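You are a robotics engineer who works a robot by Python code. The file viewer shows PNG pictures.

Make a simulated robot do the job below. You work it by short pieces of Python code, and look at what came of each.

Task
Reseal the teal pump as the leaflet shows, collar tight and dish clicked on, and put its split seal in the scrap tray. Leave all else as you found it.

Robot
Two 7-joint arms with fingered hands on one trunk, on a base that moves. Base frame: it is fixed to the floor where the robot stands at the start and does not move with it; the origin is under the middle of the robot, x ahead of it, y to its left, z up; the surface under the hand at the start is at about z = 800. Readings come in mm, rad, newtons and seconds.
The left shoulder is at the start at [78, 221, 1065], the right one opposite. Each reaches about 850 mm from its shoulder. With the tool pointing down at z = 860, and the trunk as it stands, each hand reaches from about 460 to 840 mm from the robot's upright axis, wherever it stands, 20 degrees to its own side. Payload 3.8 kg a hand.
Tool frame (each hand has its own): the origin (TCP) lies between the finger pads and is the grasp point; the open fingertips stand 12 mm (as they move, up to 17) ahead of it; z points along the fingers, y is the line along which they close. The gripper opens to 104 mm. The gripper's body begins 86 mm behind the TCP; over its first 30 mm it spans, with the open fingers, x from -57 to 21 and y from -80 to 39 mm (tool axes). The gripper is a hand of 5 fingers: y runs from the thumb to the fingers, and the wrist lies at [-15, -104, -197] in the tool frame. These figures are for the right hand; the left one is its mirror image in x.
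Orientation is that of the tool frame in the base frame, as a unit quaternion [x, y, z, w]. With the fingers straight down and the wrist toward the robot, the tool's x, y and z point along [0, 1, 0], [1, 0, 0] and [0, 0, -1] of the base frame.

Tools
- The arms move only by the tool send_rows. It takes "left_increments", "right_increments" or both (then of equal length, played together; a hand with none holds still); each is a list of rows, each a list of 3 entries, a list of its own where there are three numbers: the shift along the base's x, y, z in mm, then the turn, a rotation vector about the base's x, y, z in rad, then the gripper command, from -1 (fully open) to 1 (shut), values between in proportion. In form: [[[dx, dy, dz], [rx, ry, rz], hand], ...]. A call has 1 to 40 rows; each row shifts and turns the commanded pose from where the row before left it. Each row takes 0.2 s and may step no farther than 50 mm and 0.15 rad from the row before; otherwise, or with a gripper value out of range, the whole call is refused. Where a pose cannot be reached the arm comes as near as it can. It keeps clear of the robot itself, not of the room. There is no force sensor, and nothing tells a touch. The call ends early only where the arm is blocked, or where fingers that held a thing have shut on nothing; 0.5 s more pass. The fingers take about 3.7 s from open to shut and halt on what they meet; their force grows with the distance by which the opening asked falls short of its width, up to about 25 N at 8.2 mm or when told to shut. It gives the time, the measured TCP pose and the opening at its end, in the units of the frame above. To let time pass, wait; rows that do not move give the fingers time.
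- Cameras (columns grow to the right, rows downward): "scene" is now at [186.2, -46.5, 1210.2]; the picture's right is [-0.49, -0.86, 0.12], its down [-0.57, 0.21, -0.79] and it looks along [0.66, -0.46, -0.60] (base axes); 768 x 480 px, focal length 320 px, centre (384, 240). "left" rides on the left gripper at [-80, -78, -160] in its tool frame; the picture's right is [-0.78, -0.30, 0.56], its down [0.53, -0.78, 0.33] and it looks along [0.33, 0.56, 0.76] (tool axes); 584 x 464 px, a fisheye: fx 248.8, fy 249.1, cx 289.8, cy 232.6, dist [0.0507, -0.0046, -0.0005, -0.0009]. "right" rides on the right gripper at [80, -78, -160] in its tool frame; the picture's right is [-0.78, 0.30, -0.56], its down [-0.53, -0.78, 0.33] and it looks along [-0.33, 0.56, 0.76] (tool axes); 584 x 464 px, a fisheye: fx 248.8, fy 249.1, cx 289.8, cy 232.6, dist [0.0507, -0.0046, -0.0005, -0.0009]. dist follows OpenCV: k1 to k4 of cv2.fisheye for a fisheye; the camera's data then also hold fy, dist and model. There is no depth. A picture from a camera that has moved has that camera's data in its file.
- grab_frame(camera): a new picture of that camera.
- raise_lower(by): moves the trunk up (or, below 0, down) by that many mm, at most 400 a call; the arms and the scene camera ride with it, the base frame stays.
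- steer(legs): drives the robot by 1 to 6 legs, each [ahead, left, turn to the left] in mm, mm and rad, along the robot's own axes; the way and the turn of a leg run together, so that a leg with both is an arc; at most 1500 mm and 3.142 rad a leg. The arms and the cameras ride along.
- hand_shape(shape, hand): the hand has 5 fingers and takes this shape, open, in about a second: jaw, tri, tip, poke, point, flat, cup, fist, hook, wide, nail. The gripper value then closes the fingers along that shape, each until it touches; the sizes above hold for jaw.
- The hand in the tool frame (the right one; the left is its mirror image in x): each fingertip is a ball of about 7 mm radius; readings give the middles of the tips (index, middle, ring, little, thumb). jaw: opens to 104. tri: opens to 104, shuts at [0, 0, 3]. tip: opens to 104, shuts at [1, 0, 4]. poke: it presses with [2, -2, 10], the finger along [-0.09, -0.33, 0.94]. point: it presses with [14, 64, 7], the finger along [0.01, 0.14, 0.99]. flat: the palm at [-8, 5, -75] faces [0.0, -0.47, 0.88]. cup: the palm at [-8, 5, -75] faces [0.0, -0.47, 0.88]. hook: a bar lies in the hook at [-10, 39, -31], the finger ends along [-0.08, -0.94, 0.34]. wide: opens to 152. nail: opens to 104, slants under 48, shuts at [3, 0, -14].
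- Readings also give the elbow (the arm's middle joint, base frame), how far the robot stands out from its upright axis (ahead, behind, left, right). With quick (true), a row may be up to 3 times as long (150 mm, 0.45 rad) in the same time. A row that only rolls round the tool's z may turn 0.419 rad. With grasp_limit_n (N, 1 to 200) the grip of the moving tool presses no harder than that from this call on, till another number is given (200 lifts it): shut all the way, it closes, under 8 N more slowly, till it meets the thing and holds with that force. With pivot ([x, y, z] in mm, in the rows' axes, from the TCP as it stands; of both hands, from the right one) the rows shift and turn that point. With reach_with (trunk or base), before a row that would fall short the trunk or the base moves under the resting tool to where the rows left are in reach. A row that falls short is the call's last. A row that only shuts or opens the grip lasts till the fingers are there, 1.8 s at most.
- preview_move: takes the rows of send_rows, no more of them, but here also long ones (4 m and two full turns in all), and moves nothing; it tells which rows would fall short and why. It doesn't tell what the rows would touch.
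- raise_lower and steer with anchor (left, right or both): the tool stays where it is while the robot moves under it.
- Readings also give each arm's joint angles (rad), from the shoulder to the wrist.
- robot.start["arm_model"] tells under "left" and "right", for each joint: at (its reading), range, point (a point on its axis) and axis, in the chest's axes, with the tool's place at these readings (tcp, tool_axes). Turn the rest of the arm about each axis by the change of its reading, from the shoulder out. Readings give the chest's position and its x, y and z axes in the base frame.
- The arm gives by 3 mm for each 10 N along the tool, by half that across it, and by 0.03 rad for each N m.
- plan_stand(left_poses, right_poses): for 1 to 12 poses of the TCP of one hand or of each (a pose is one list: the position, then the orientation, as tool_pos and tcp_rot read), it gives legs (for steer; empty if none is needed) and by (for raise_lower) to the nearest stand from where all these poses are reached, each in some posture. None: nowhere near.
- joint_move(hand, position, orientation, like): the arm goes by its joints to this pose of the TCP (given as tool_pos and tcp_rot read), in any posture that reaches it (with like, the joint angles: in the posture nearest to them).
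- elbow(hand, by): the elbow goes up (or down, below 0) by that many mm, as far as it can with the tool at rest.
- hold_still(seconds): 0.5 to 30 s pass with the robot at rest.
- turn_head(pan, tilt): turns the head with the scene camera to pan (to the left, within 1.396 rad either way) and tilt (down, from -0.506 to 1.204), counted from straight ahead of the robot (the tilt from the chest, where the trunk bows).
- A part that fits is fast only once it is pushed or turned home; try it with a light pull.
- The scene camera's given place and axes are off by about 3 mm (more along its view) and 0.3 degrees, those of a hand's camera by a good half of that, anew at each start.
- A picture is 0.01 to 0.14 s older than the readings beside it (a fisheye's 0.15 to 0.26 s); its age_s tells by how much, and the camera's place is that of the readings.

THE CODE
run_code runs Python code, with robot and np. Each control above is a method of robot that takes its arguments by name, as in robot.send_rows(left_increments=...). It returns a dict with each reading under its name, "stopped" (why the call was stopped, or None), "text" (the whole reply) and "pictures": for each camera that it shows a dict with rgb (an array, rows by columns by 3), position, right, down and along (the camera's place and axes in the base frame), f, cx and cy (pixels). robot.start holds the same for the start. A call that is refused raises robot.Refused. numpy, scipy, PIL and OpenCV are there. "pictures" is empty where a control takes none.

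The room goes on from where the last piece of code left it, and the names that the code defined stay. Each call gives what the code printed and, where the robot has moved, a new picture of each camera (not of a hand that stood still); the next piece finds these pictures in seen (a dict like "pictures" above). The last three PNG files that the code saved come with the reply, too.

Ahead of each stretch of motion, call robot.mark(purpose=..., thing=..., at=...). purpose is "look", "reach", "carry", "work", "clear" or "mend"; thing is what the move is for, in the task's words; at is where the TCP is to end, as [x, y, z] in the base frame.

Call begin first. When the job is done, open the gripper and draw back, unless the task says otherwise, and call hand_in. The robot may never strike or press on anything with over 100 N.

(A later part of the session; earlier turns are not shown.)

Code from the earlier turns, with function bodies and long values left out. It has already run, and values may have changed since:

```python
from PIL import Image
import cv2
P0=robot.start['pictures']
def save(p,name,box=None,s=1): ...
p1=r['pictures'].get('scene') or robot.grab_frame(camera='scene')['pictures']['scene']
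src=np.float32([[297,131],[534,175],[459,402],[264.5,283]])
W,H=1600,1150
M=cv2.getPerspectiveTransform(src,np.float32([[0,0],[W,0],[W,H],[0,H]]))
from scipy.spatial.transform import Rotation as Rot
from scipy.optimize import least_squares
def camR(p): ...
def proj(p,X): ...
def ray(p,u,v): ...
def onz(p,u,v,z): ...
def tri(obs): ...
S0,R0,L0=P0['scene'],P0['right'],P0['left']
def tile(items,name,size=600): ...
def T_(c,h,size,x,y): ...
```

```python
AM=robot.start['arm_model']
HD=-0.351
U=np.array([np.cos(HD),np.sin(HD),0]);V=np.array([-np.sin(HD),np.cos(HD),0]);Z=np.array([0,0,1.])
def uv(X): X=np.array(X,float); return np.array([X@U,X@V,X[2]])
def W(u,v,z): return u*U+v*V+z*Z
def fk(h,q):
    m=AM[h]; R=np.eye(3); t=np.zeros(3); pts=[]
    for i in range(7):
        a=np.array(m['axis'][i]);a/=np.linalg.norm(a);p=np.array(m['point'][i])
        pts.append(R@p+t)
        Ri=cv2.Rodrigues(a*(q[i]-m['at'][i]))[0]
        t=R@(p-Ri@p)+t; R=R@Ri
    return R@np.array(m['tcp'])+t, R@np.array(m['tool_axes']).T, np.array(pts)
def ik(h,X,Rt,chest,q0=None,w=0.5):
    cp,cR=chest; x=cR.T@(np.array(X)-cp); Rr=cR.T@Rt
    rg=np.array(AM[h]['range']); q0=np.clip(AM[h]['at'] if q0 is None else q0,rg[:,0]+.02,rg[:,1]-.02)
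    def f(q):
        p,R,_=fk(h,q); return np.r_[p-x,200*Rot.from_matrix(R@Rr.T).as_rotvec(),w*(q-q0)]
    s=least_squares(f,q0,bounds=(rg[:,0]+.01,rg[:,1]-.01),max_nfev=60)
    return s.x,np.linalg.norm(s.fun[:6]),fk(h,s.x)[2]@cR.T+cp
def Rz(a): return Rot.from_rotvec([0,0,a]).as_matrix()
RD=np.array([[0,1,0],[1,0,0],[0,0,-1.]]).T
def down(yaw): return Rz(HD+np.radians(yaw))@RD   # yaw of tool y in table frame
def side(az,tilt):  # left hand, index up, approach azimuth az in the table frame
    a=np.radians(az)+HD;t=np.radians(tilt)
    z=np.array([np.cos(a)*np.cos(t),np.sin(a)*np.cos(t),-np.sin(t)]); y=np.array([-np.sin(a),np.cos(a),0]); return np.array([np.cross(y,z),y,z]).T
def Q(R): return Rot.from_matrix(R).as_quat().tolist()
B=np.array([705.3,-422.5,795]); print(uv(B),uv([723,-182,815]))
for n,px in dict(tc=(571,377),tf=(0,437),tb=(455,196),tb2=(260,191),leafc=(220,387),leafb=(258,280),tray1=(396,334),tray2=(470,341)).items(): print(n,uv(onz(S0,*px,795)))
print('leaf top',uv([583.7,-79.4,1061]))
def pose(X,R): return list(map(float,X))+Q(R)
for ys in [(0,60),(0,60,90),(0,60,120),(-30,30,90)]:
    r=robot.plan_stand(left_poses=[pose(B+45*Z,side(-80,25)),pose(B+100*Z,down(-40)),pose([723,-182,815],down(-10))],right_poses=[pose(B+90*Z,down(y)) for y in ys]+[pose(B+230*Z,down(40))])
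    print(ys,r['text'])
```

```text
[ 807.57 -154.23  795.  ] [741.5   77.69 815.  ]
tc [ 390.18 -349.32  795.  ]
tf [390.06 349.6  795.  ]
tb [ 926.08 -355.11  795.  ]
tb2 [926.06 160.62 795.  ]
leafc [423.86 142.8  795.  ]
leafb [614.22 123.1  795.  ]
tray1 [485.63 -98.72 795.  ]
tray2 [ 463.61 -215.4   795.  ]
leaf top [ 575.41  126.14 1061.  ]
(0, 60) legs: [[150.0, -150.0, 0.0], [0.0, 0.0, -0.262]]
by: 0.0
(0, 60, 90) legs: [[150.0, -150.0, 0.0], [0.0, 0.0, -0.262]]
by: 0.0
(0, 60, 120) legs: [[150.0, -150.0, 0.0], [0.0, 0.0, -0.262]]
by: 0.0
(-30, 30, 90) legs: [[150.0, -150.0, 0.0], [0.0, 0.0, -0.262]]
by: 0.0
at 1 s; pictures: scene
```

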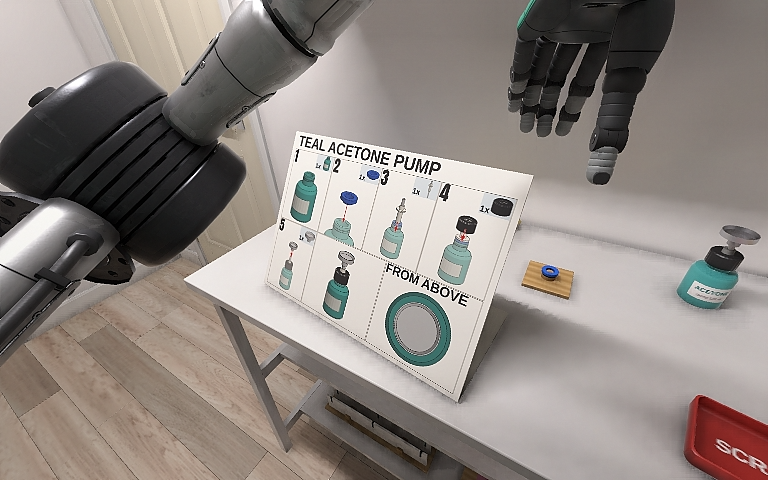

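```python
def onplane(p,u,v,n,d):
    r=ray(p,u,v); return p['position']+r*(d-p['position']@n)/(r@n)
f=uv(onz(p1,287.5,451,0));print('left foot',f, uv(onz(p1,292,446,0)))
print('cross',uv(onplane(p1,287,428,V,f[1])),uv(onplane(p1,301,411,V,f[1])))
for z in (150,180,210): print('shelf',z,uv(onz(p1,301,411,z)),uv(onz(p1,398,479,z)),uv(onz(S0,300,479,z)),uv(onz(S0,430,459,z)))
for px in [(522,390),(535,389),(545,388),(557,386.5)]: print('leg',uv(onz(S0,*px,750)),uv(onplane(S0,*px,U,f[0])))
def chest_at(u,v,hd=0,tilt=0.242,c=(39.5,6.5,1073.4)):
    R=Rz(HD+np.radians(hd)); return W(u,v,0)+R@np.array(c), R@Rot.from_rotvec([0,tilt,0]).as_matrix()
for st in [(130,-130,0),(160,-100,0),(160,-160,0)]:
    ch=chest_at(*st); print('stand',st)
    q=None
    for y in (-30,0,30,60,90,120):
        q,e,pts=ik('right',B+90*Z,down(y),ch,q); print('  R',y,round(e,1),q,uv(pts[3]).round(),round(np.linalg.norm(pts[5]-pts[1])))
    q=None
    for nm,X,R in [('s',B+45*Z,side(-60,25)),('s',B+45*Z,side(-80,25)),('s',B+45*Z,side(-100,25)),('n',B+100*Z,down(-40)),('seal',[723,-182,815],down(-10)),('tray',W(520,-155,830),down(-60))]:
        q,e,pts=ik('left',X,R,ch,q); print('  L',nm,round(e,1),q,uv(pts[3]).round(),uv(pts[5]).round(),round(np.linalg.norm(pts[5]-pts[1])))
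```

```text
left foot [420.46 695.38   0.  ] [440.2  693.28   0.  ]
cross [449.63 695.38 106.76] [516.69 695.38 105.27]
shelf 150 [503.16 670.83 150.  ] [498.17 292.47 150.  ] [501.95  70.99 150.  ] [ 503.23 -300.37  150.  ]
shelf 180 [494.09 654.36 180.  ] [489.24 286.65 180.  ] [493.15  69.56 180.  ] [ 494.39 -291.3   180.  ]
shelf 210 [485.02 637.89 210.  ] [480.31 280.84 210.  ] [484.35  68.12 210.  ] [ 485.56 -282.22  210.  ]
leg [ 399.57 -291.55  750.  ] [ 420.46 -322.75  703.96]
leg [ 398.9  -314.19  750.  ] [ 420.46 -348.84  702.33]
leg [ 398.74 -332.08  750.  ] [ 420.46 -368.89  701.93]
leg [ 399.   -354.18  750.  ] [ 420.46 -392.78  702.57]
stand (130, -130, 0)
  R -30 0.0 [ 1.5   0.08 -1.    1.16  0.39 -1.74  1.25] [ 492. -344.  989.] 552
  R 0 0.0 [ 1.44  0.24 -0.96  1.33  0.58 -1.5   0.8 ] [ 484. -391.  976.] 526
  R 30 0.0 [ 1.42  0.3  -0.87  1.29  0.87 -1.33  0.2 ] [ 479. -409.  972.] 532
  R 60 0.0 [ 1.46  0.23 -0.77  1.04  1.17 -1.37 -0.49] [ 486. -390.  983.] 568
  R 90 0.0 [ 1.7  -0.02 -0.69  0.35  1.32 -1.55 -1.28] [ 500. -320. 1053.] 621
  R 120 34.3 [ 1.78 -0.08 -0.82  0.19  1.44 -1.7  -1.78] [ 498. -299. 1074.] 623
  L s 0.0 [ 0.84  0.32 -0.78  1.64  0.03 -0.76  1.93] [386. 170. 842.] [625. -46. 910.] 467
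  L s 0.0 [ 1.06  0.49 -0.95  1.49  0.82 -0.45  1.39] [415. 215. 893.] [673.  10. 910.] 497
  L s 0.0 [ 1.11  0.36 -0.78  1.15  1.67 -0.72  0.34] [436. 180. 899.] [737.  46. 910.] 553
  L n 0.0 [ 1.64  0.23 -1.18  1.12  1.18 -1.16  0.12] [ 496.  138. 1025.] [ 737.  -76. 1092.] 558
  L seal 0.0 [ 1.36  0.94 -1.15  1.78  0.94 -1.13  0.67] [387. 318. 990.] [ 641.  111. 1012.] 437
  L tray 0.0 [ 1.38  0.7  -1.29  2.27  1.02 -1.19  0.48] [431. 263. 969.] [ 481.  -57. 1027.] 316
stand (160, -100, 0)
  R -30 0.0 [ 1.44  0.23 -1.    1.4   0.43 -1.83  1.28] [ 514. -356.  973.] 512
  R 0 0.0 [ 1.39  0.38 -0.95  1.54  0.62 -1.56  0.84] [ 500. -401.  965.] 488
  R 30 0.0 [ 1.36  0.44 -0.87  1.49  0.92 -1.36  0.25] [ 492. -419.  962.] 496
  R 60 0.0 [ 1.38  0.38 -0.78  1.27  1.23 -1.39 -0.42] [ 500. -404.  967.] 534
  R 90 0.0 [ 1.51  0.22 -0.74  0.87  1.41 -1.6  -1.07] [ 521. -360.  998.] 588
  R 120 11.5 [ 1.79 -0.03 -1.04  0.19  1.67 -1.79 -1.8 ] [ 529. -280. 1073.] 623
  L s 0.0 [ 0.88  0.35 -0.91  1.72 -0.07 -0.84  2.11] [420. 205. 847.] [625. -46. 910.] 451
  L s 0.0 [ 1.15  0.54 -1.15  1.6   0.52 -0.44  1.82] [453. 256. 911.] [673.  10. 910.] 476
  L s 0.0 [ 1.1   0.41 -0.9   1.31  1.59 -0.61  0.51] [459. 222. 896.] [737.  46. 910.] 529
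  L n 0.0 [ 1.66  0.24 -1.26  1.24  1.17 -1.16  0.27] [ 526.  170. 1030.] [ 737.  -76. 1092.] 540
  L seal 0.0 [ 1.41  0.96 -1.25  1.91  0.9  -1.16  0.82] [417. 351. 999.] [ 641.  111. 1012.] 407
  L tray 0.0 [ 1.45  0.6  -1.39  2.31  0.95 -1.22  0.65] [481. 268. 978.] [ 481.  -57. 1027.] 307
stand (160, -160, 0)
  R -30 0.0 [ 1.49  0.06 -1.04  1.25  0.41 -1.82  1.33] [ 521. -367.  986.] 539
  R 0 0.0 [ 1.44  0.23 -1.01  1.42  0.58 -1.56  0.9 ] [ 514. -416.  974.] 509
  R 30 0.0 [ 1.41  0.31 -0.93  1.41  0.86 -1.36  0.33] [ 508. -440.  968.] 511
  R 60 0.0 [ 1.42  0.26 -0.83  1.21  1.17 -1.36 -0.35] [ 512. -427.  973.] 545
  R 90 0.0 [ 1.55  0.09 -0.77  0.78  1.37 -1.55 -1.04] [ 526. -381. 1007.] 596
  R 120 18.2 [ 1.79 -0.13 -0.97  0.19  1.6  -1.71 -1.73] [ 525. -313. 1074.] 623
  L s 0.0 [ 0.76  0.44 -0.75  1.81  0.05 -0.78  1.95] [391. 175. 838.] [625. -46. 910.] 431
  L s 0.0 [ 1.02  0.65 -0.98  1.65  0.78 -0.43  1.5 ] [424. 226. 901.] [673.  10. 910.] 465
  L s 0.0 [ 1.01  0.49 -0.75  1.34  1.65 -0.72  0.4 ] [440. 187. 887.] [737.  46. 910.] 523
  L n 0.0 [ 1.57  0.38 -1.12  1.36  1.14 -1.22  0.19] [ 514.  151. 1008.] [ 737.  -76. 1092.] 520
  L seal 0.0 [ 1.29  1.09 -1.1   1.9   0.97 -1.11  0.66] [383. 314. 996.] [ 641.  111. 1012.] 409
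  L tray 0.0 [ 1.31  0.83 -1.25  2.42  1.01 -1.2   0.49] [434. 263. 967.] [ 481.  -57. 1027.] 275
at 1 s; pictures: none, as the robot has not moved
```

```python
def sideR(az,tilt):  # right hand, index up
    a=np.radians(az)+HD;t=np.radians(tilt)
    z=np.array([np.cos(a)*np.cos(t),np.sin(a)*np.cos(t),-np.sin(t)]); y=np.array([np.sin(a),-np.cos(a),0]); return np.array([np.cross(y,z),y,z]).T
LEAF=np.array([W(*(np.array([424,143,795])*(1-s)+np.array([575,126,1061])*s+np.array([0.11,1,0])*t)) for s in np.linspace(0,1,30) for t in np.linspace(0,400,30)]+[W(*(np.array([614,123,795])*(1-s)+np.array([575,126,1061])*s)) for s in np.linspace(0,1,30)])
def leafclear(el,wr):
    de=np.linalg.norm(LEAF-el,axis=1).min()
    df=min(np.linalg.norm(LEAF-(el+(wr-el)*s),axis=1).min() for s in np.linspace(0,1,20)); return round(de),round(df)
print('knee',tri([(L0,340+625/5,330+360/5),(R0,172/4,260+315/4)]))
print('desk right',uv(onz(S0,768,262,795)),uv(onz(S0,690,210,795)),'power box',uv(onz(S0,492,236,795)),uv(onz(S0,471,203,795)))
for st in [(130,-310,0),(130,-350,0)]:
    ch=chest_at(*st); print('stand',st)
    q=None
    for nm,X,R in [('b%d'%y,B+90*Z,down(y)) for y in (0,-30,-60,-90,-110,-60,0,30,60)]+[('seal',[723,-182,815],down(30)),('seal',[723,-182,815],down(50)),('park',W(700,-90,805),down(20)),('tray',W(530,-155,830),down(0))]:
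        q,e,pts=ik('left',X,R,ch,q); print('  L',nm,round(e,1),q,uv(pts[3]).round(),uv(pts[5]).round(),round(np.linalg.norm(pts[5]-pts[1])),leafclear(pts[3],pts[5]))
    q=None
    for nm,X,R in [('s60',B+50*Z,sideR(60,15)),('s75',B+50*Z,sideR(75,15)),('s90',B+50*Z,sideR(90,15)),('core',B+115*Z,sideR(75,30)),('core up',B+225*Z,sideR(75,30)),('coretop',B+225*Z,down(40))]:
        q,e,pts=ik('right',X,R,ch,q); print('  R',nm,round(e,1),q,uv(pts[3]).round(),uv(pts[5]).round(),round(np.linalg.norm(pts[5]-pts[1])))
def circ(c,r,n=60,R=np.eye(3)):
    t=np.linspace(0,2*np.pi,n); return np.array(c)+np.c_[r*np.cos(t),r*np.sin(t),0*t]@R.T
def over(p,curves,ctr,h,size=720,off=(0,0),gain=1):
    c=proj(p,ctr)[0] if len(ctr)==3 else ctr; x0,y0=int(c[0]-h),int(c[1]-h); s=size/(2*h)
    im=np.array(Image.fromarray(p['rgb']).crop((x0,y0,x0+2*h,y0+2*h)).resize((size,size),Image.BICUBIC))
    if gain!=1: im=(255*(im/255.)**(1/gain)).astype(np.uint8)
    for cv in curves:
        for x,y in (proj(p,cv)+off-[x0,y0])*s: cv2.circle(im,(int(x),int(y)),1,(255,0,0),-1)
    print('crop',x0,y0,'scale',s)
    return im
prof=[(0,27.5),(60,27.5),(80,18),(100,18),(127,19.5),(135,19.5)]
cs=[circ(B+z*Z,r) for z,r in prof]
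Image.fromarray(np.hstack([over(S0,cs,B+70*Z,40,800,(-1.1,0)),over(p1,cs,B+70*Z,50,800)])).save('a.png')
```

```text
knee (array([ 159.79, -121.69,  435.52]), [[0.0, 0.2], [0.1, -0.1]])
desk right [  628.69 -1102.66   795.  ] [  875.31 -1133.02   795.  ] power box [ 740.26 -382.34  795.  ] [ 889.86 -388.93  795.  ]
stand (130, -310, 0)
  L b0 0.0 [ 1.58  0.63 -1.19  1.48  0.9  -1.33  0.79] [ 456.   68. 1017.] [ 703. -139. 1082.] 499 (104, 103)
  L b-30 0.0 [ 1.53  0.66 -1.08  1.38  1.22 -1.18  0.11] [ 449.   75. 1008.] [ 725.  -89. 1082.] 517 (101, 96)
  L b-60 0.0 [ 1.53  0.54 -0.97  1.09  1.51 -1.31 -0.63] [ 465.   47. 1007.] [ 768.  -56. 1082.] 561 (109, 104)
  L b-90 0.0 [ 1.69  0.26 -0.93  0.49  1.61 -1.62 -1.36] [ 496.  -29. 1046.] [ 823.  -50. 1082.] 616 (169, 160)
  L b-110 18.4 [ 1.8   0.13 -1.11  0.19  1.74 -1.74 -1.79] [ 501.  -72. 1074.] [ 830.  -61. 1085.] 623 (211, 196)
  L b-60 39.9 [ 1.84  0.07 -1.15  0.04  1.72 -1.47 -1.12] [ 501.  -89. 1084.] [ 828.  -53. 1086.] 621 (229, 207)
  L b0 83.6 [ 1.88 -0.09 -1.4   0.04  1.33 -1.32  0.13] [ 495. -138. 1089.] [ 824. -153. 1109.] 621 (277, 269)
  L b30 72.4 [ 1.87 -0.2  -1.48  0.04  1.04 -1.44  0.8 ] [ 488. -169. 1083.] [ 812. -221. 1100.] 621 (309, 306)
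  L b60 43.1 [ 1.85 -0.26 -1.49  0.04  0.88 -1.63  1.35] [ 482. -186. 1076.] [ 804. -256. 1087.] 621 (325, 325)
  L seal 115.2 [ 1.75  0.29 -1.18  0.04  1.02 -1.34  0.29] [ 496.  -26. 1058.] [ 807.   81. 1034.] 621 (168, 117)
  L seal 106.1 [ 1.74  0.2  -1.18  0.04  0.75 -1.44  0.78] [ 500.  -50. 1054.] [ 818.   29. 1026.] 621 (189, 152)
  L park 0.0 [ 1.34  0.95 -1.21  1.96  0.69 -1.47  1.31] [384. 139. 986.] [ 597. -112. 1002.] 395 (129, 102)
  L tray 18.3 [ 0.77  0.87 -0.68  2.5   0.6  -1.79  1.05] [329. 130. 901.] [ 450. -147. 1032.] 253 (135, 135)
  R s60 0.0 [ 0.82 -0.02 -0.79  1.37 -0.38 -0.61  2.18] [ 386. -497.  832.] [ 620. -270.  882.] 517
  R s75 0.0 [ 1.06  0.19 -1.04  1.31  0.1  -0.37  2.1 ] [ 431. -555.  876.] [ 656. -315.  882.] 528
  R s90 0.0 [ 1.05  0.12 -0.83  1.13  1.32 -0.38  0.71] [ 433. -537.  876.] [ 703. -349.  882.] 556
  R core 0.0 [ 1.04 -0.   -0.7   1.42  0.31 -0.88  1.46] [ 432. -505.  876.] [ 661. -299.  996.] 510
  R core up 0.0 [ 1.23 -0.05 -0.63  1.43  0.38 -1.09  1.46] [ 465. -493.  925.] [ 661. -299. 1106.] 507
  R coretop 0.4 [ 2.01 -0.39 -0.91  0.23  1.1  -1.23 -0.1 ] [ 460. -391. 1133.] [ 737. -233. 1217.] 623
stand (130, -350, 0)
  L b0 0.0 [ 1.56  0.72 -1.16  1.49  0.94 -1.3   0.72] [ 441.   49. 1016.] [ 703. -139. 1082.] 496 (125, 124)
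  L b-30 0.0 [ 1.51  0.73 -1.05  1.37  1.26 -1.18  0.02] [ 437.   53. 1008.] [ 725.  -89. 1082.] 518 (123, 117)
  L b-60 0.0 [ 1.52  0.6  -0.94  1.06  1.54 -1.34 -0.71] [ 457.   22. 1008.] [ 768.  -56. 1082.] 565 (133, 126)
  L b-90 0.0 [ 1.71  0.29 -0.93  0.41  1.61 -1.66 -1.45] [ 495.  -61. 1053.] [ 823.  -50. 1082.] 619 (200, 184)
  L b-110 20.2 [ 1.8   0.19 -1.11  0.19  1.73 -1.77 -1.84] [ 500.  -94. 1074.] [ 828.  -62. 1085.] 623 (232, 213)
  L b-60 37.7 [ 1.84  0.14 -1.14  0.04  1.73 -1.49 -1.18] [ 501. -108. 1083.] [ 825.  -49. 1085.] 621 (247, 218)
  L b0 85.5 [ 1.88 -0.01 -1.38  0.04  1.36 -1.32  0.03] [ 499. -154. 1090.] [ 827. -142. 1109.] 621 (292, 279)
  L b30 77.4 [ 1.87 -0.12 -1.47  0.04  1.06 -1.43  0.72] [ 493. -188. 1084.] [ 821. -214. 1103.] 621 (325, 320)
  L b60 49.6 [ 1.85 -0.19 -1.48  0.04  0.87 -1.61  1.28] [ 489. -207. 1077.] [ 815. -254. 1088.] 621 (344, 342)
  L seal 107.0 [ 1.75  0.37 -1.15  0.04  1.06 -1.29  0.19] [ 490.  -41. 1059.] [ 790.   92. 1034.] 621 (184, 117)
  L seal 100.2 [ 1.74  0.29 -1.18  0.04  0.8  -1.38  0.69] [ 496.  -66. 1055.] [ 806.   40. 1028.] 621 (205, 155)
  L park 0.0 [ 1.06  0.97 -0.88  1.97  0.63 -1.48  1.14] [355. 106. 953.] [ 597. -112. 1002.] 394 (142, 124)
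  L tray 23.2 [ 0.69  1.08 -0.55  2.5   0.76 -1.62  1.02] [296. 128. 939.] [ 458. -142. 1033.] 253 (183, 176)
  R s60 0.0 [ 0.86 -0.14 -0.8   1.25 -0.48 -0.6   2.24] [ 390. -503.  842.] [ 620. -270.  882.] 538
  R s75 0.0 [ 1.08  0.07 -1.04  1.21  0.01 -0.38  2.15] [ 436. -560.  879.] [ 656. -315.  882.] 545
  R s90 0.0 [ 1.11  0.03 -0.9   1.02  1.3  -0.32  0.76] [ 443. -550.  889.] [ 703. -349.  882.] 570
  R core 0.0 [ 1.1  -0.08 -0.76  1.31  0.25 -0.85  1.54] [ 440. -521.  890.] [ 661. -299.  996.] 529
  R core up 0.0 [ 1.29 -0.13 -0.69  1.32  0.34 -1.05  1.52] [ 468. -509.  940.] [ 661. -299. 1106.] 526
  R coretop 14.2 [ 2.09 -0.39 -1.55  0.28  1.72 -1.09  0.  ] [ 457. -426. 1134.] [ 721. -244. 1209.] 622
crop 357 153 scale 10.0
crop 669 216 scale 8.0
at 1 s; pictures: a.png
```

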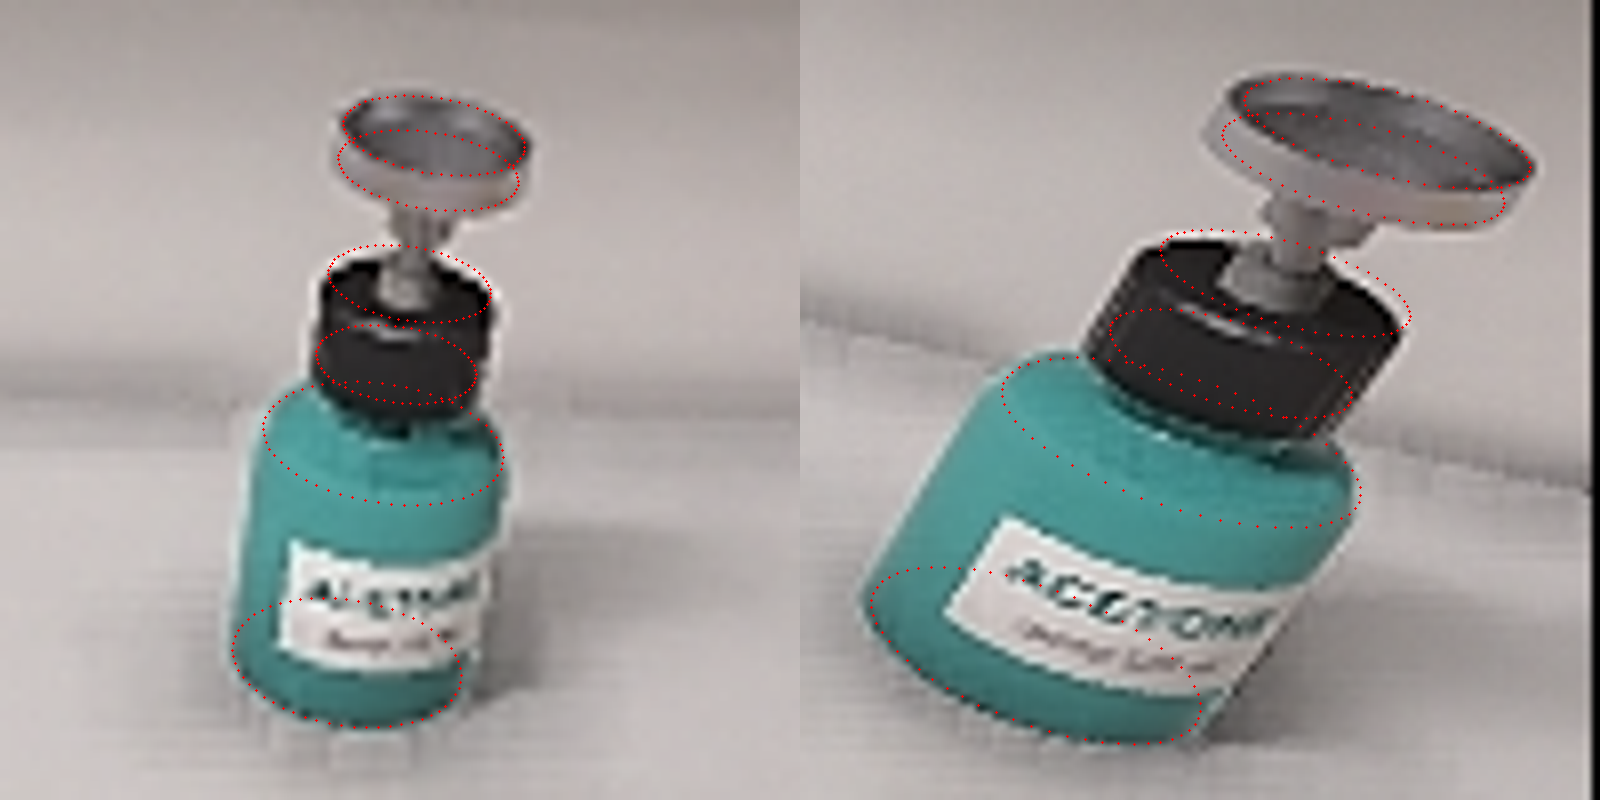

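```python
def brief(r):
    global ST; ST=r
    print('t',r['time'],'stopped',r['stopped'])
    for h in ('left','right'):
        print(' ',h,'uv',uv(r[h+'_tool_pos']).round(1),'w',r[h+'_gripper_width'],'el',uv(r[h+'_elbow']).round(),'q',np.array(r[h+'_joint angles']))
    extra=[l for l in r['text'].split('\n') if l.split(':')[0] not in r]
    if extra: print(extra)
tg=W(128,-335,0); d=tg-np.array([0.4,-6.1,0]); th=HD-0.001
leg=Rz(-0.001-th/2)@d/np.sinc(th/2/np.pi)
print(leg,th)
robot.mark(purpose='reach',thing='teal pump',at=(tg+Rz(HD)@np.array([490,-78,1128])).tolist())
r=robot.steer(legs=[[float(leg[0]),float(leg[1]),float(th)]])
brief(r); print(r['robot x, y, heading'],uv(r['robot x, y, heading']),r['chest position'],r['chest axes'])
```

```text
[  66.25 -348.09    0.  ] -0.352
t 4.3 stopped None
  left uv [ 613.9 -426.  1128.4] w 103.9 el [ 485. -132. 1150.] q [ 2.05  0.04 -1.03  1.49  1.07 -2.01  1.22]
  right uv [ 551.3 -781.4 1146.5] w 103.8 el [ 289. -839. 1057.] q [ 1.42  1.28 -0.14  1.76  1.39 -2.01  0.24]
[4.7, -359.4, -0.364] [ 127.99 -335.87   -0.36] [38.9, -372.7, 1074.8] [[0.9085, -0.3424, -0.2397], [0.3529, 0.9357, 0.0009], [0.224, -0.0854, 0.9708]]
at 4 s; pictures: scene, right, left
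```

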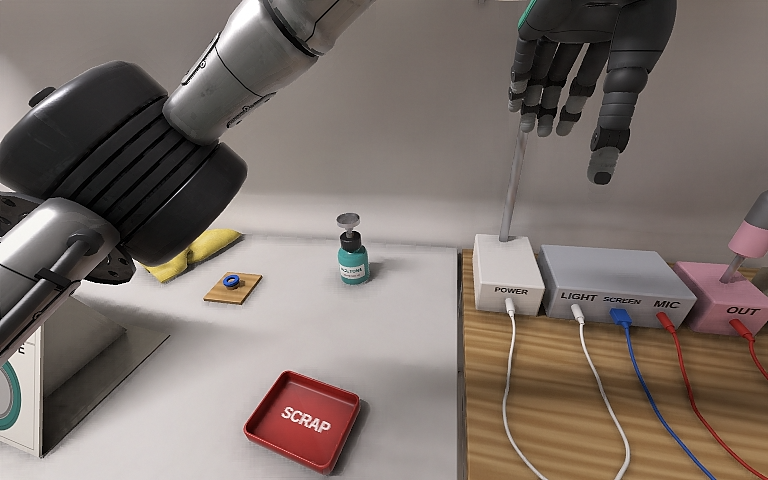

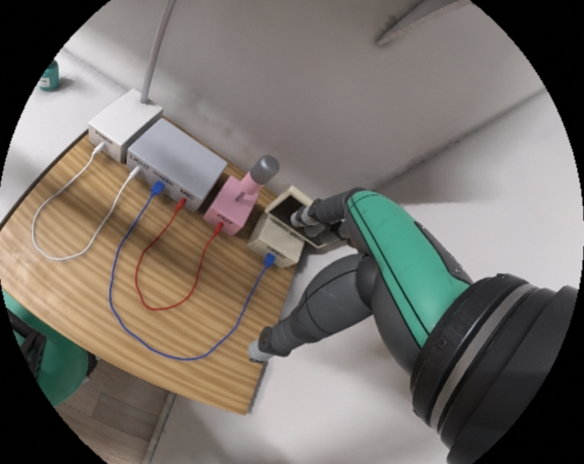

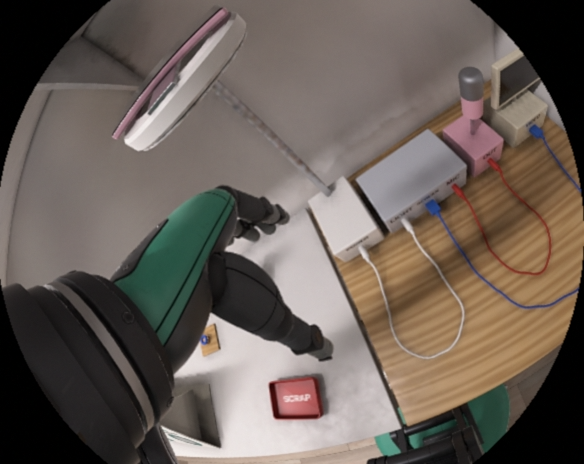

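```python
S2,R2,L2=seen['scene'],seen['right'],seen['left']
pb=tri([(S2,504,239),(L2,330,191),(R2,144,101),(S0,500,185)]);print('pole base',uv(pb[0]),pb[1])
pu=uv(pb[0])[0]
for px in [(215,82),(140,148),(115,138),(225,8),(245,25)]: print('ring L',px,uv(onplane(L2,*px,U,pu)),uv(ray(L2,*px)))
for px in [(470,190),(485,183),(465,215),(490,275)]: print('ring R',px,uv(onplane(R0,*px,U,pu)),uv(ray(R0,*px)))
print(uv(L2['position']),uv(R0['position']))
t=tri([(L2,147,80),(R0,465,158),(R2,377,42)]);print('bracket low',uv(t[0]),t[1])
tile([(S2,(351,250),40),(S2,(233,287),32),(S2,(303,420),64)],'a.png',640)
save(R0,'b.png',(400,80,584,300),4); save(L2,'c.png',(0,0,300,200),4)
```

```text
pole base [ 875.01 -440.81  862.71] [[2.3, -0.5], [-1.0, 2.0], [0.6, 1.2], [-1.0, -1.0]]
ring L (215, 82) [ 875.01 -442.68 1194.21] [ 0.95  0.17 -0.27]
ring L (140, 148) [ 875.01 -297.45 1213.65] [ 0.84  0.51 -0.19]
ring L (115, 138) [ 875.01 -290.82 1253.89] [ 0.84  0.53 -0.09]
ring L (225, 8) [ 875.01 -517.59 1255.79] [ 0.99 -0.04 -0.1 ]
ring L (245, 25) [ 875.01 -520.91 1223.25] [ 0.98 -0.05 -0.19]
ring R (470, 190) [ 875.01 -391.02 1235.31] [ 0.91 -0.38 -0.16]
ring R (485, 183) [ 875.01 -391.19 1263.64] [ 0.92 -0.38 -0.1 ]
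ring R (465, 215) [ 875.01 -429.81 1206.65] [ 0.87 -0.44 -0.21]
ring R (490, 275) [ 875.01 -575.28 1201.56] [ 0.75 -0.64 -0.19]
[ 535.09 -504.79 1289.5 ] [ 457.51 -217.02 1308.3 ]
bracket low [ 768.25 -495.95 1269.24] [[59.3, -59.6], [52.5, 115.5], [-180.3, -119.3]]
at 4 s; pictures: a.png, b.png, c.png
```

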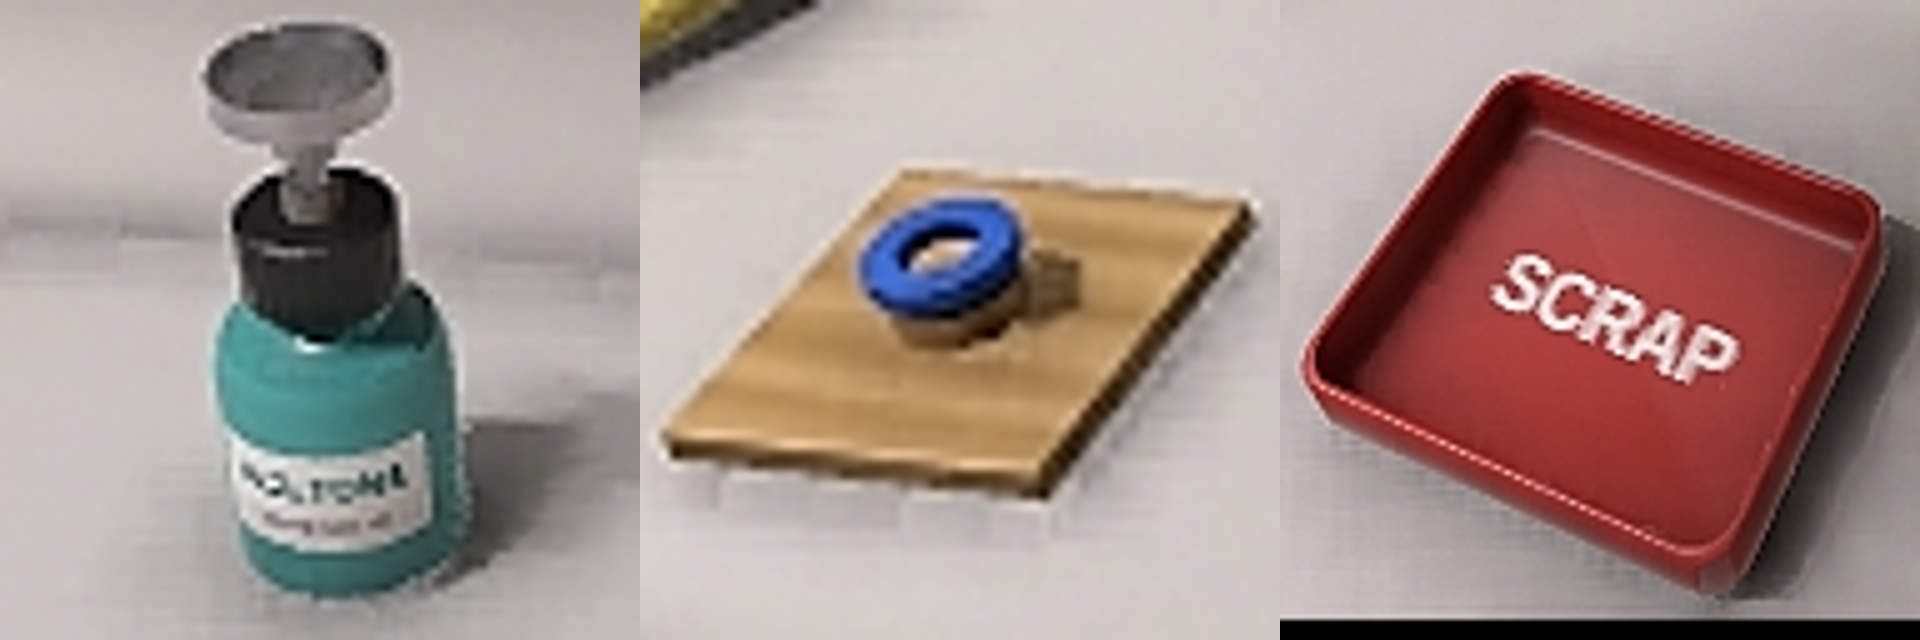

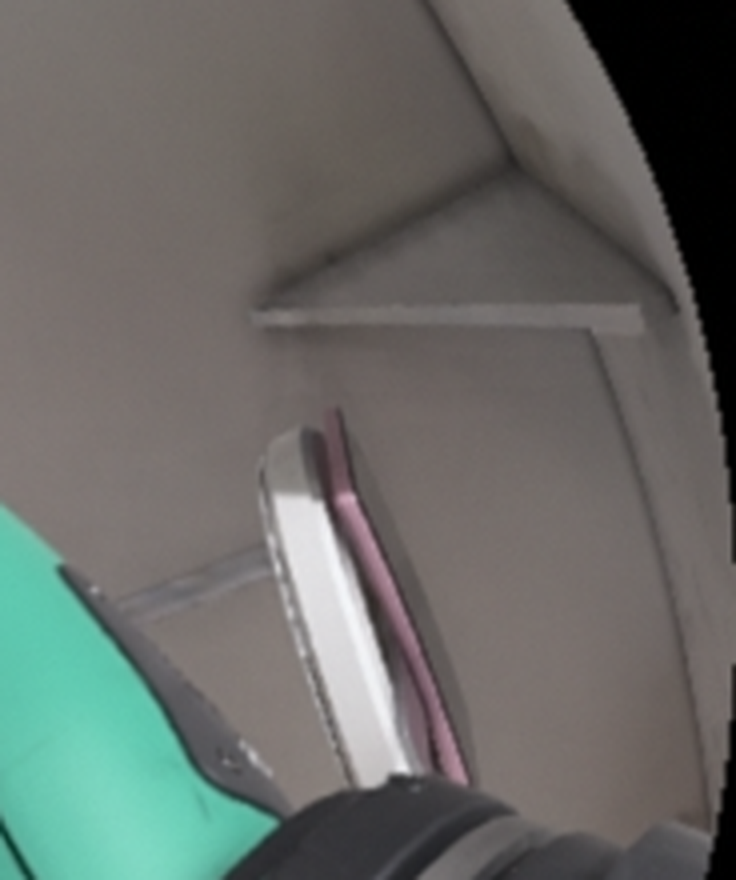

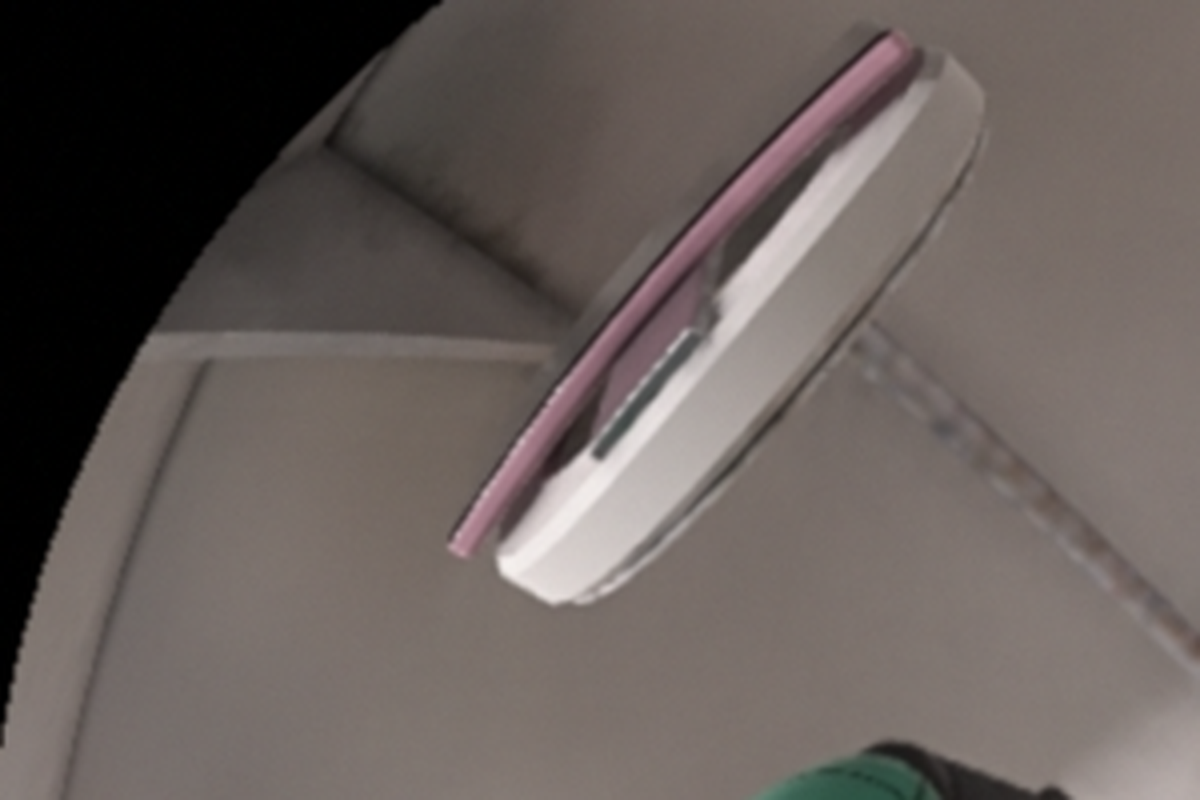

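```python
from scipy.spatial.transform import Slerp
def ik(h,X,Rt,chest,q0=None,w=0.5):
    cp,cR=chest; x=cR.T@(np.array(X)-cp); Rr=cR.T@Rt
    rg=np.array(AM[h]['range']); rg[3,0]=0.25; q0=np.clip(AM[h]['at'] if q0 is None else q0,rg[:,0]+.02,rg[:,1]-.02)
    def f(q):
        p,R,_=fk(h,q); return np.r_[p-x,200*Rot.from_matrix(R@Rr.T).as_rotvec(),w*(q-q0)]
    s=least_squares(f,q0,bounds=(rg[:,0]+.01,rg[:,1]-.01),max_nfev=60)
    return s.x,np.linalg.norm(s.fun[:6]),fk(h,s.x)[2]@cR.T+cp
def chest(): return np.array(ST['chest position']),np.array(ST['chest axes']).T
def cur(h): return np.array(ST[h+'_tool_pos'],float),Rot.from_quat(ST[h+'_tcp_rot']).as_matrix()
G={'left':-1.,'right':-1.}
def gw(w): return float(np.clip(1-2*w/104,-1,1))
def ease(n):
    v=np.minimum(np.minimum(np.arange(n)+.5,n-np.arange(n)-.5),max(1,min(2.5,n/3))); return np.r_[0,np.cumsum(v)/v.sum()]
def path(h,pts,R1=None,g=None,v=35,wv=0.12,n=None,start=None,rspan=(0,1),gspan=(0,1),blend=25):
    X0,R0_=start or cur(h); pts=[X0]+[np.array(p,float) for p in pts]
    poly=[pts[0]]
    for a,b,c in zip(pts[:-2],pts[1:-1],pts[2:]):
        la,lc=np.linalg.norm(a-b),np.linalg.norm(c-b)
        p=b+(a-b)/la*min(blend,la/2); q=b+(c-b)/lc*min(blend,lc/2)
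        poly+=[(1-t)**2*p+2*t*(1-t)*b+t*t*q for t in np.linspace(0,1,12)]
    poly=np.array(poly+[pts[-1]]); L=np.r_[0,np.cumsum(np.linalg.norm(np.diff(poly,axis=0),axis=1)+1e-9)]
    rv=np.zeros(3) if R1 is None else Rot.from_matrix(R1@R0_.T).as_rotvec()
    k=n or 1
    while True:
        s=ease(k); sr=np.clip((s-rspan[0])/(rspan[1]-rspan[0]),0,1)
        if np.diff(s).max()*L[-1]<=v and np.diff(sr).max()*np.linalg.norm(rv)<=wv: break
        k+=1
    P=np.array([np.interp(s*L[-1],L,poly[:,i]) for i in range(3)]).T
    sg=np.clip((s-gspan[0])/(gspan[1]-gspan[0]),0,1); g0=G[h]; g1=g0 if g is None else g
    return [[(P[i+1]-P[i]).tolist(),(rv*(sr[i+1]-sr[i])).tolist(),float(np.clip(g0+(g1-g0)*sg[i+1],-1,1))] for i in range(k)]
def still(g,n=1): return [[[0,0,0],[0,0,0],float(g)] for _ in range(n)]
def pack(left,right):
    kw={}
    if left and right:
        n=max(len(left),len(right)); left=left+still(left[-1][2],n-len(left)); right=right+still(right[-1][2],n-len(right))
    if left: kw['left_increments']=left
    if right: kw['right_increments']=right
    return kw
def send(left=None,right=None,**k):
    r=robot.send_rows(**pack(left,right),**k)
    if left: G['left']=left[-1][2]
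    if right: G['right']=right[-1][2]
    brief(r); return r
def prev(left=None,right=None,**k):
    print(robot.preview_move(**pack(left,right),**k)['text'])
def simrows(h,rows,every=3):
    X,R=cur(h); q=np.array(ST[h+'_joint angles'])
    for i,rw in enumerate(rows):
        X=X+rw[0]; R=Rot.from_rotvec(rw[1]).as_matrix()@R
        q,e,pts=ik(h,X,R,chest(),q)
        if i%every==0 or i==len(rows)-1: print(h,i,uv(X).round(),round(e,1),q,'el',uv(pts[3]).round(),'wr',uv(pts[5]).round(),leafclear(pts[3],pts[5]))
t=tri([(S0,400.4,166.5),(p1,741.7,232.6),(R0,*T_((247,192),36,720,503,205)),(L0,*T_((464,120),36,720,347,118)),(S2,*T_((351,250),40,640,297,68))]);print(uv(t[0]),t[1])
robot.mark(purpose='reach',thing='dish of the teal pump',at=(B+135*Z).tolist())
r=robot.hand_shape(shape='tri',hand='left'); brief(r); print(r['left_fingertips'])
RH=sideR(75,20)
rr=path('right',[W(690,-380,1010),B+49*Z-75*RH[:,2]],RH,blend=120,v=40)
ll=path('left',[W(690,-230,1090),B+190*Z],down(-30),g=gw(70),n=len(rr),blend=120)
print(len(rr),len(ll)); prev(ll,rr); simrows('left',ll); simrows('right',rr)
```

```text
[ 804.5  -152.58  932.4 ] [[0.8, -0.5], [0.3, -0.7], [-1.1, 0.1], [-1.3, 1.2], [1.6, -0.6]]
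t 5.2 stopped None
  left uv [ 614.3 -424.  1128. ] w 102.2 el [ 486. -131. 1148.] q [ 2.05  0.04 -1.03  1.49  1.07 -2.01  1.22]
  right uv [ 551.3 -779.6 1146.4] w 103.8 el [ 289. -839. 1057.] q [ 1.42  1.28 -0.14  1.76  1.39 -2.01  0.24]
[[-8.7, 57.6, 3.5], [8.3, 59.0, 3.6], [24.6, -7.3, -53.0], [37.2, -8.9, -56.0], [0.4, -58.7, 1.9]]
20 20
every row is in reach
left fingertips at the last pose, as now bent (base frame): [[736.0, -472.0, 982.0], [749.0, -462.0, 981.0], [720.0, -401.0, 1038.0], [728.0, -392.0, 1041.0], [667.0, -377.0, 983.0]]
right fingertips at the last pose, as now bent (base frame): [[714.0, -510.0, 875.0], [712.0, -515.0, 859.0], [707.0, -523.0, 844.0], [692.0, -540.0, 837.0], [617.0, -445.0, 870.0]]
left 0 [ 616. -420. 1127.] 0.0 [ 2.06  0.06 -1.04  1.5   1.09 -2.    1.22] el [ 486. -126. 1149.] wr [ 511. -404. 1324.] (282, 282)
left 3 [ 636. -369. 1117.] 0.0 [ 1.99  0.23 -1.01  1.61  1.11 -1.94  1.1 ] el [ 489.  -76. 1129.] wr [ 533. -345. 1314.] (230, 230)
left 6 [ 659. -310. 1105.] 0.0 [ 1.91  0.41 -0.97  1.69  1.14 -1.87  0.92] el [ 481.  -24. 1107.] wr [ 559. -277. 1303.] (182, 182)
left 9 [ 688. -256. 1087.] 0.0 [ 1.82  0.56 -0.93  1.7   1.17 -1.76  0.71] el [ 467.   17. 1085.] wr [ 591. -214. 1284.] (153, 153)
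left 12 [ 725. -211. 1058.] 0.0 [ 1.74  0.65 -0.91  1.63  1.19 -1.64  0.48] el [ 455.   41. 1065.] wr [ 632. -161. 1256.] (138, 138)
left 15 [ 767. -180. 1021.] 0.0 [ 1.68  0.66 -0.91  1.48  1.21 -1.51  0.25] el [ 452.   45. 1049.] wr [ 679. -122. 1218.] (132, 132)
left 18 [ 805. -156.  988.] 0.0 [ 1.64  0.64 -0.91  1.3   1.24 -1.41  0.03] el [ 456.   38. 1040.] wr [ 721.  -91. 1185.] (131, 130)
left 19 [ 808. -154.  985.] 0.0 [ 1.64  0.63 -0.91  1.28  1.24 -1.41  0.01] el [ 456.   37. 1039.] wr [ 725.  -89. 1182.] (132, 130)
right 0 [ 554. -773. 1144.] 0.0 [ 1.4   1.29 -0.14  1.78  1.4  -2.    0.27] el [ 290. -837. 1057.] wr [ 449. -789. 1341.] (1000, 964)
right 3 [ 585. -683. 1113.] 0.0 [ 1.28  1.18 -0.12  1.94  1.43 -1.88  0.6 ] el [ 313. -826. 1031.] wr [ 474. -731. 1302.] (983, 896)
right 6 [ 621. -580. 1078.] 0.0 [ 1.21  1.01 -0.2   2.07  1.33 -1.73  0.91] el [ 347. -802.  997.] wr [ 502. -660. 1250.] (951, 812)
right 9 [ 657. -476. 1043.] 0.0 [ 1.15  0.81 -0.36  2.13  1.11 -1.55  1.17] el [ 381. -763.  957.] wr [ 530. -586. 1191.] (905, 725)
right 12 [ 697. -379.  997.] 0.0 [ 1.06  0.6  -0.53  2.08  0.82 -1.32  1.35] el [ 400. -710.  911.] wr [ 562. -511. 1117.] (851, 640)
right 15 [ 744. -295.  934.] 0.0 [ 0.93  0.38 -0.65  1.87  0.54 -1.    1.45] el [ 396. -649.  865.] wr [ 601. -443. 1021.] (790, 569)
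right 18 [ 786. -227.  874.] 0.0 [ 0.87  0.15 -0.7   1.54  0.37 -0.65  1.5 ] el [ 391. -584.  841.] wr [ 636. -384.  930.] (727, 510)
right 19 [ 789. -222.  870.] 0.0 [ 0.87  0.13 -0.7   1.51  0.36 -0.62  1.5 ] el [ 390. -579.  840.] wr [ 639. -379.  923.] (721, 505)
at 5 s; pictures: scene
```

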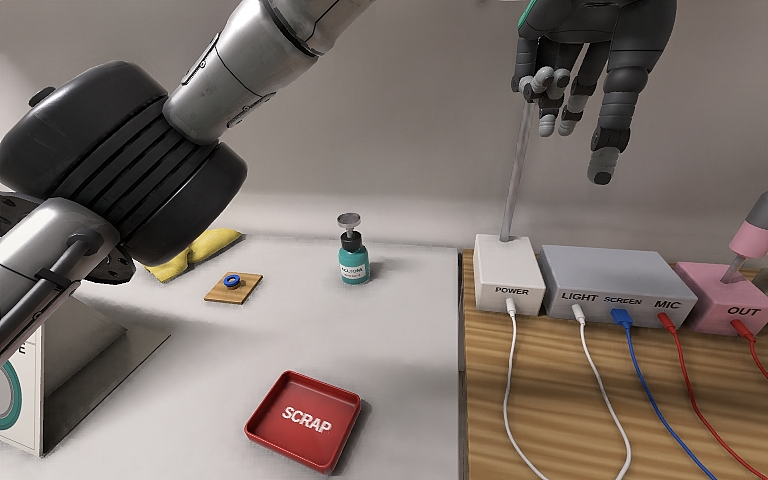

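```python
S3=seen['scene']
X0,Ra=cur('right'); Rm=Slerp([0,1],Rot.from_matrix([Ra,RH]))(0.78).as_matrix()
rr=path('right',[W(690,-380,1010),W(725,-325,965)],Rm,blend=120,v=42)
ll=path('left',[W(690,-230,1090),B+190*Z],down(-30),g=gw(70),n=len(rr),blend=120)
robot.mark(purpose='reach',thing='teal pump: dish (left hand) and bottle (right hand)',at=(B+190*Z).tolist())
r=send(ll,rr); print(r['chest position'],r['left_fingertips'])
```

```text
t 9.4 stopped None
  left uv [ 805.2 -153.8  985.3] w 71.8 el [ 447.   51. 1067.] q [ 1.77  0.7  -1.14  1.29  1.39 -1.31  0.04]
  right uv [ 724.6 -327.8  966.8] w 103.9 el [ 405. -701.  912.] q [ 1.1   0.58 -0.74  1.97  0.7  -1.06  1.54]
[40.1, -371.7, 1072.8] [[-9.3, 42.0, 4.2], [8.9, 42.0, 4.4], [25.1, -7.8, -55.2], [35.5, -7.6, -62.3], [0.0, -42.3, 3.6]]
at 9 s; pictures: scene, right, left
```

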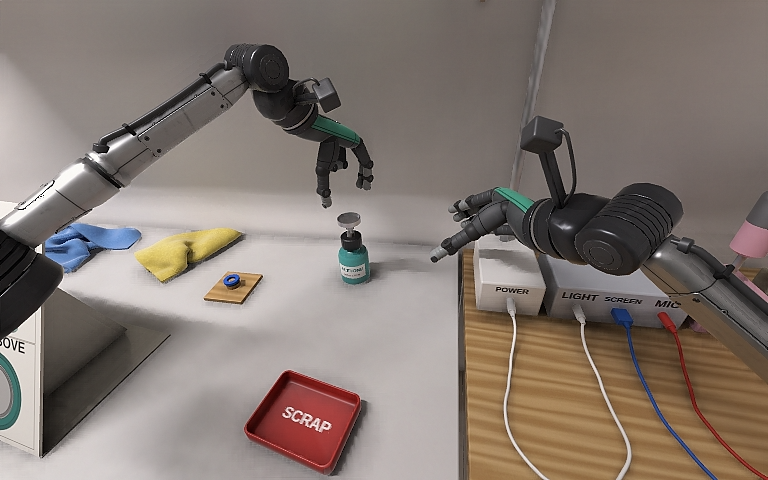

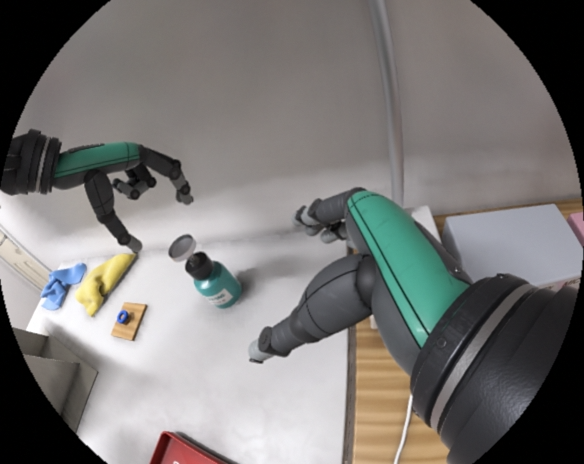

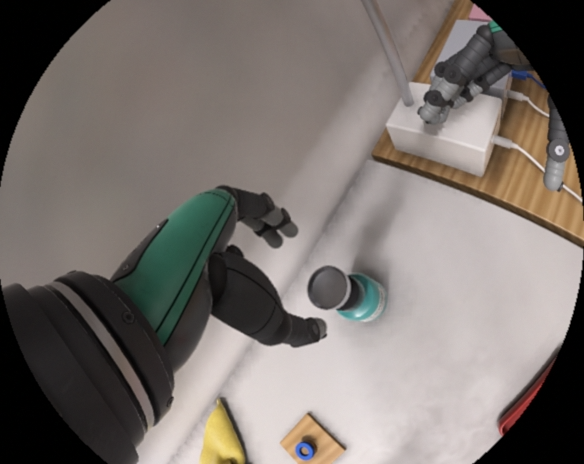

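```python
LOG=[]
def keep():
    d={k:seen[k] for k in seen}
    for k in ('scene','left','right'):
        if k not in d: d[k]=robot.grab_frame(camera=k)['pictures'][k]
    d['st']={k:v for k,v in ST.items() if k!='pictures'}; LOG.append(d); return d['scene'],d['left'],d['right']
S4,L4,R4=keep()
from scipy.ndimage import map_coordinates,gaussian_filter
B=W(805,-153,795.5)
prof=[(0,29),(57,29),(77,19),(97,19),(128,20.5),(136,20.5)]
cs=[circ(B+z*Z,r) for z,r in prof]
Image.fromarray(np.hstack([over(L4,cs,B+90*Z,50,900),over(R4,cs,B+70*Z,50,900)])).save('a.png')
def tipsW(h,st=None):
    st=st or ST; R=Rot.from_quat(st[h+'_tcp_rot']).as_matrix(); return np.array(st[h+'_tool_pos'])+np.array(st[h+'_fingertips'])@R.T
def ball(p,c,r=7,n=30):
    d=c-p['position']; d/=np.linalg.norm(d); a=np.cross(d,[0.3,0.2,1]);a/=np.linalg.norm(a); return circ(c,r,n,np.array([a,np.cross(d,a),d]).T)
tl=tipsW('left')[[0,1,4]]
Image.fromarray(np.hstack([over(p,[ball(p,c) for c in tl],cur('left')[0],h,640,gain=1.5) for p,h in ((L4,80),(R4,53),(S4,32))])).save('b.png')
```

```text
crop 293 246 scale 9.0
crop 155 224 scale 9.0
crop 214 200 scale 4.0
crop 103 168 scale 6.037735849056604
crop 315 158 scale 10.0
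at 9 s; pictures: a.png, b.png
```

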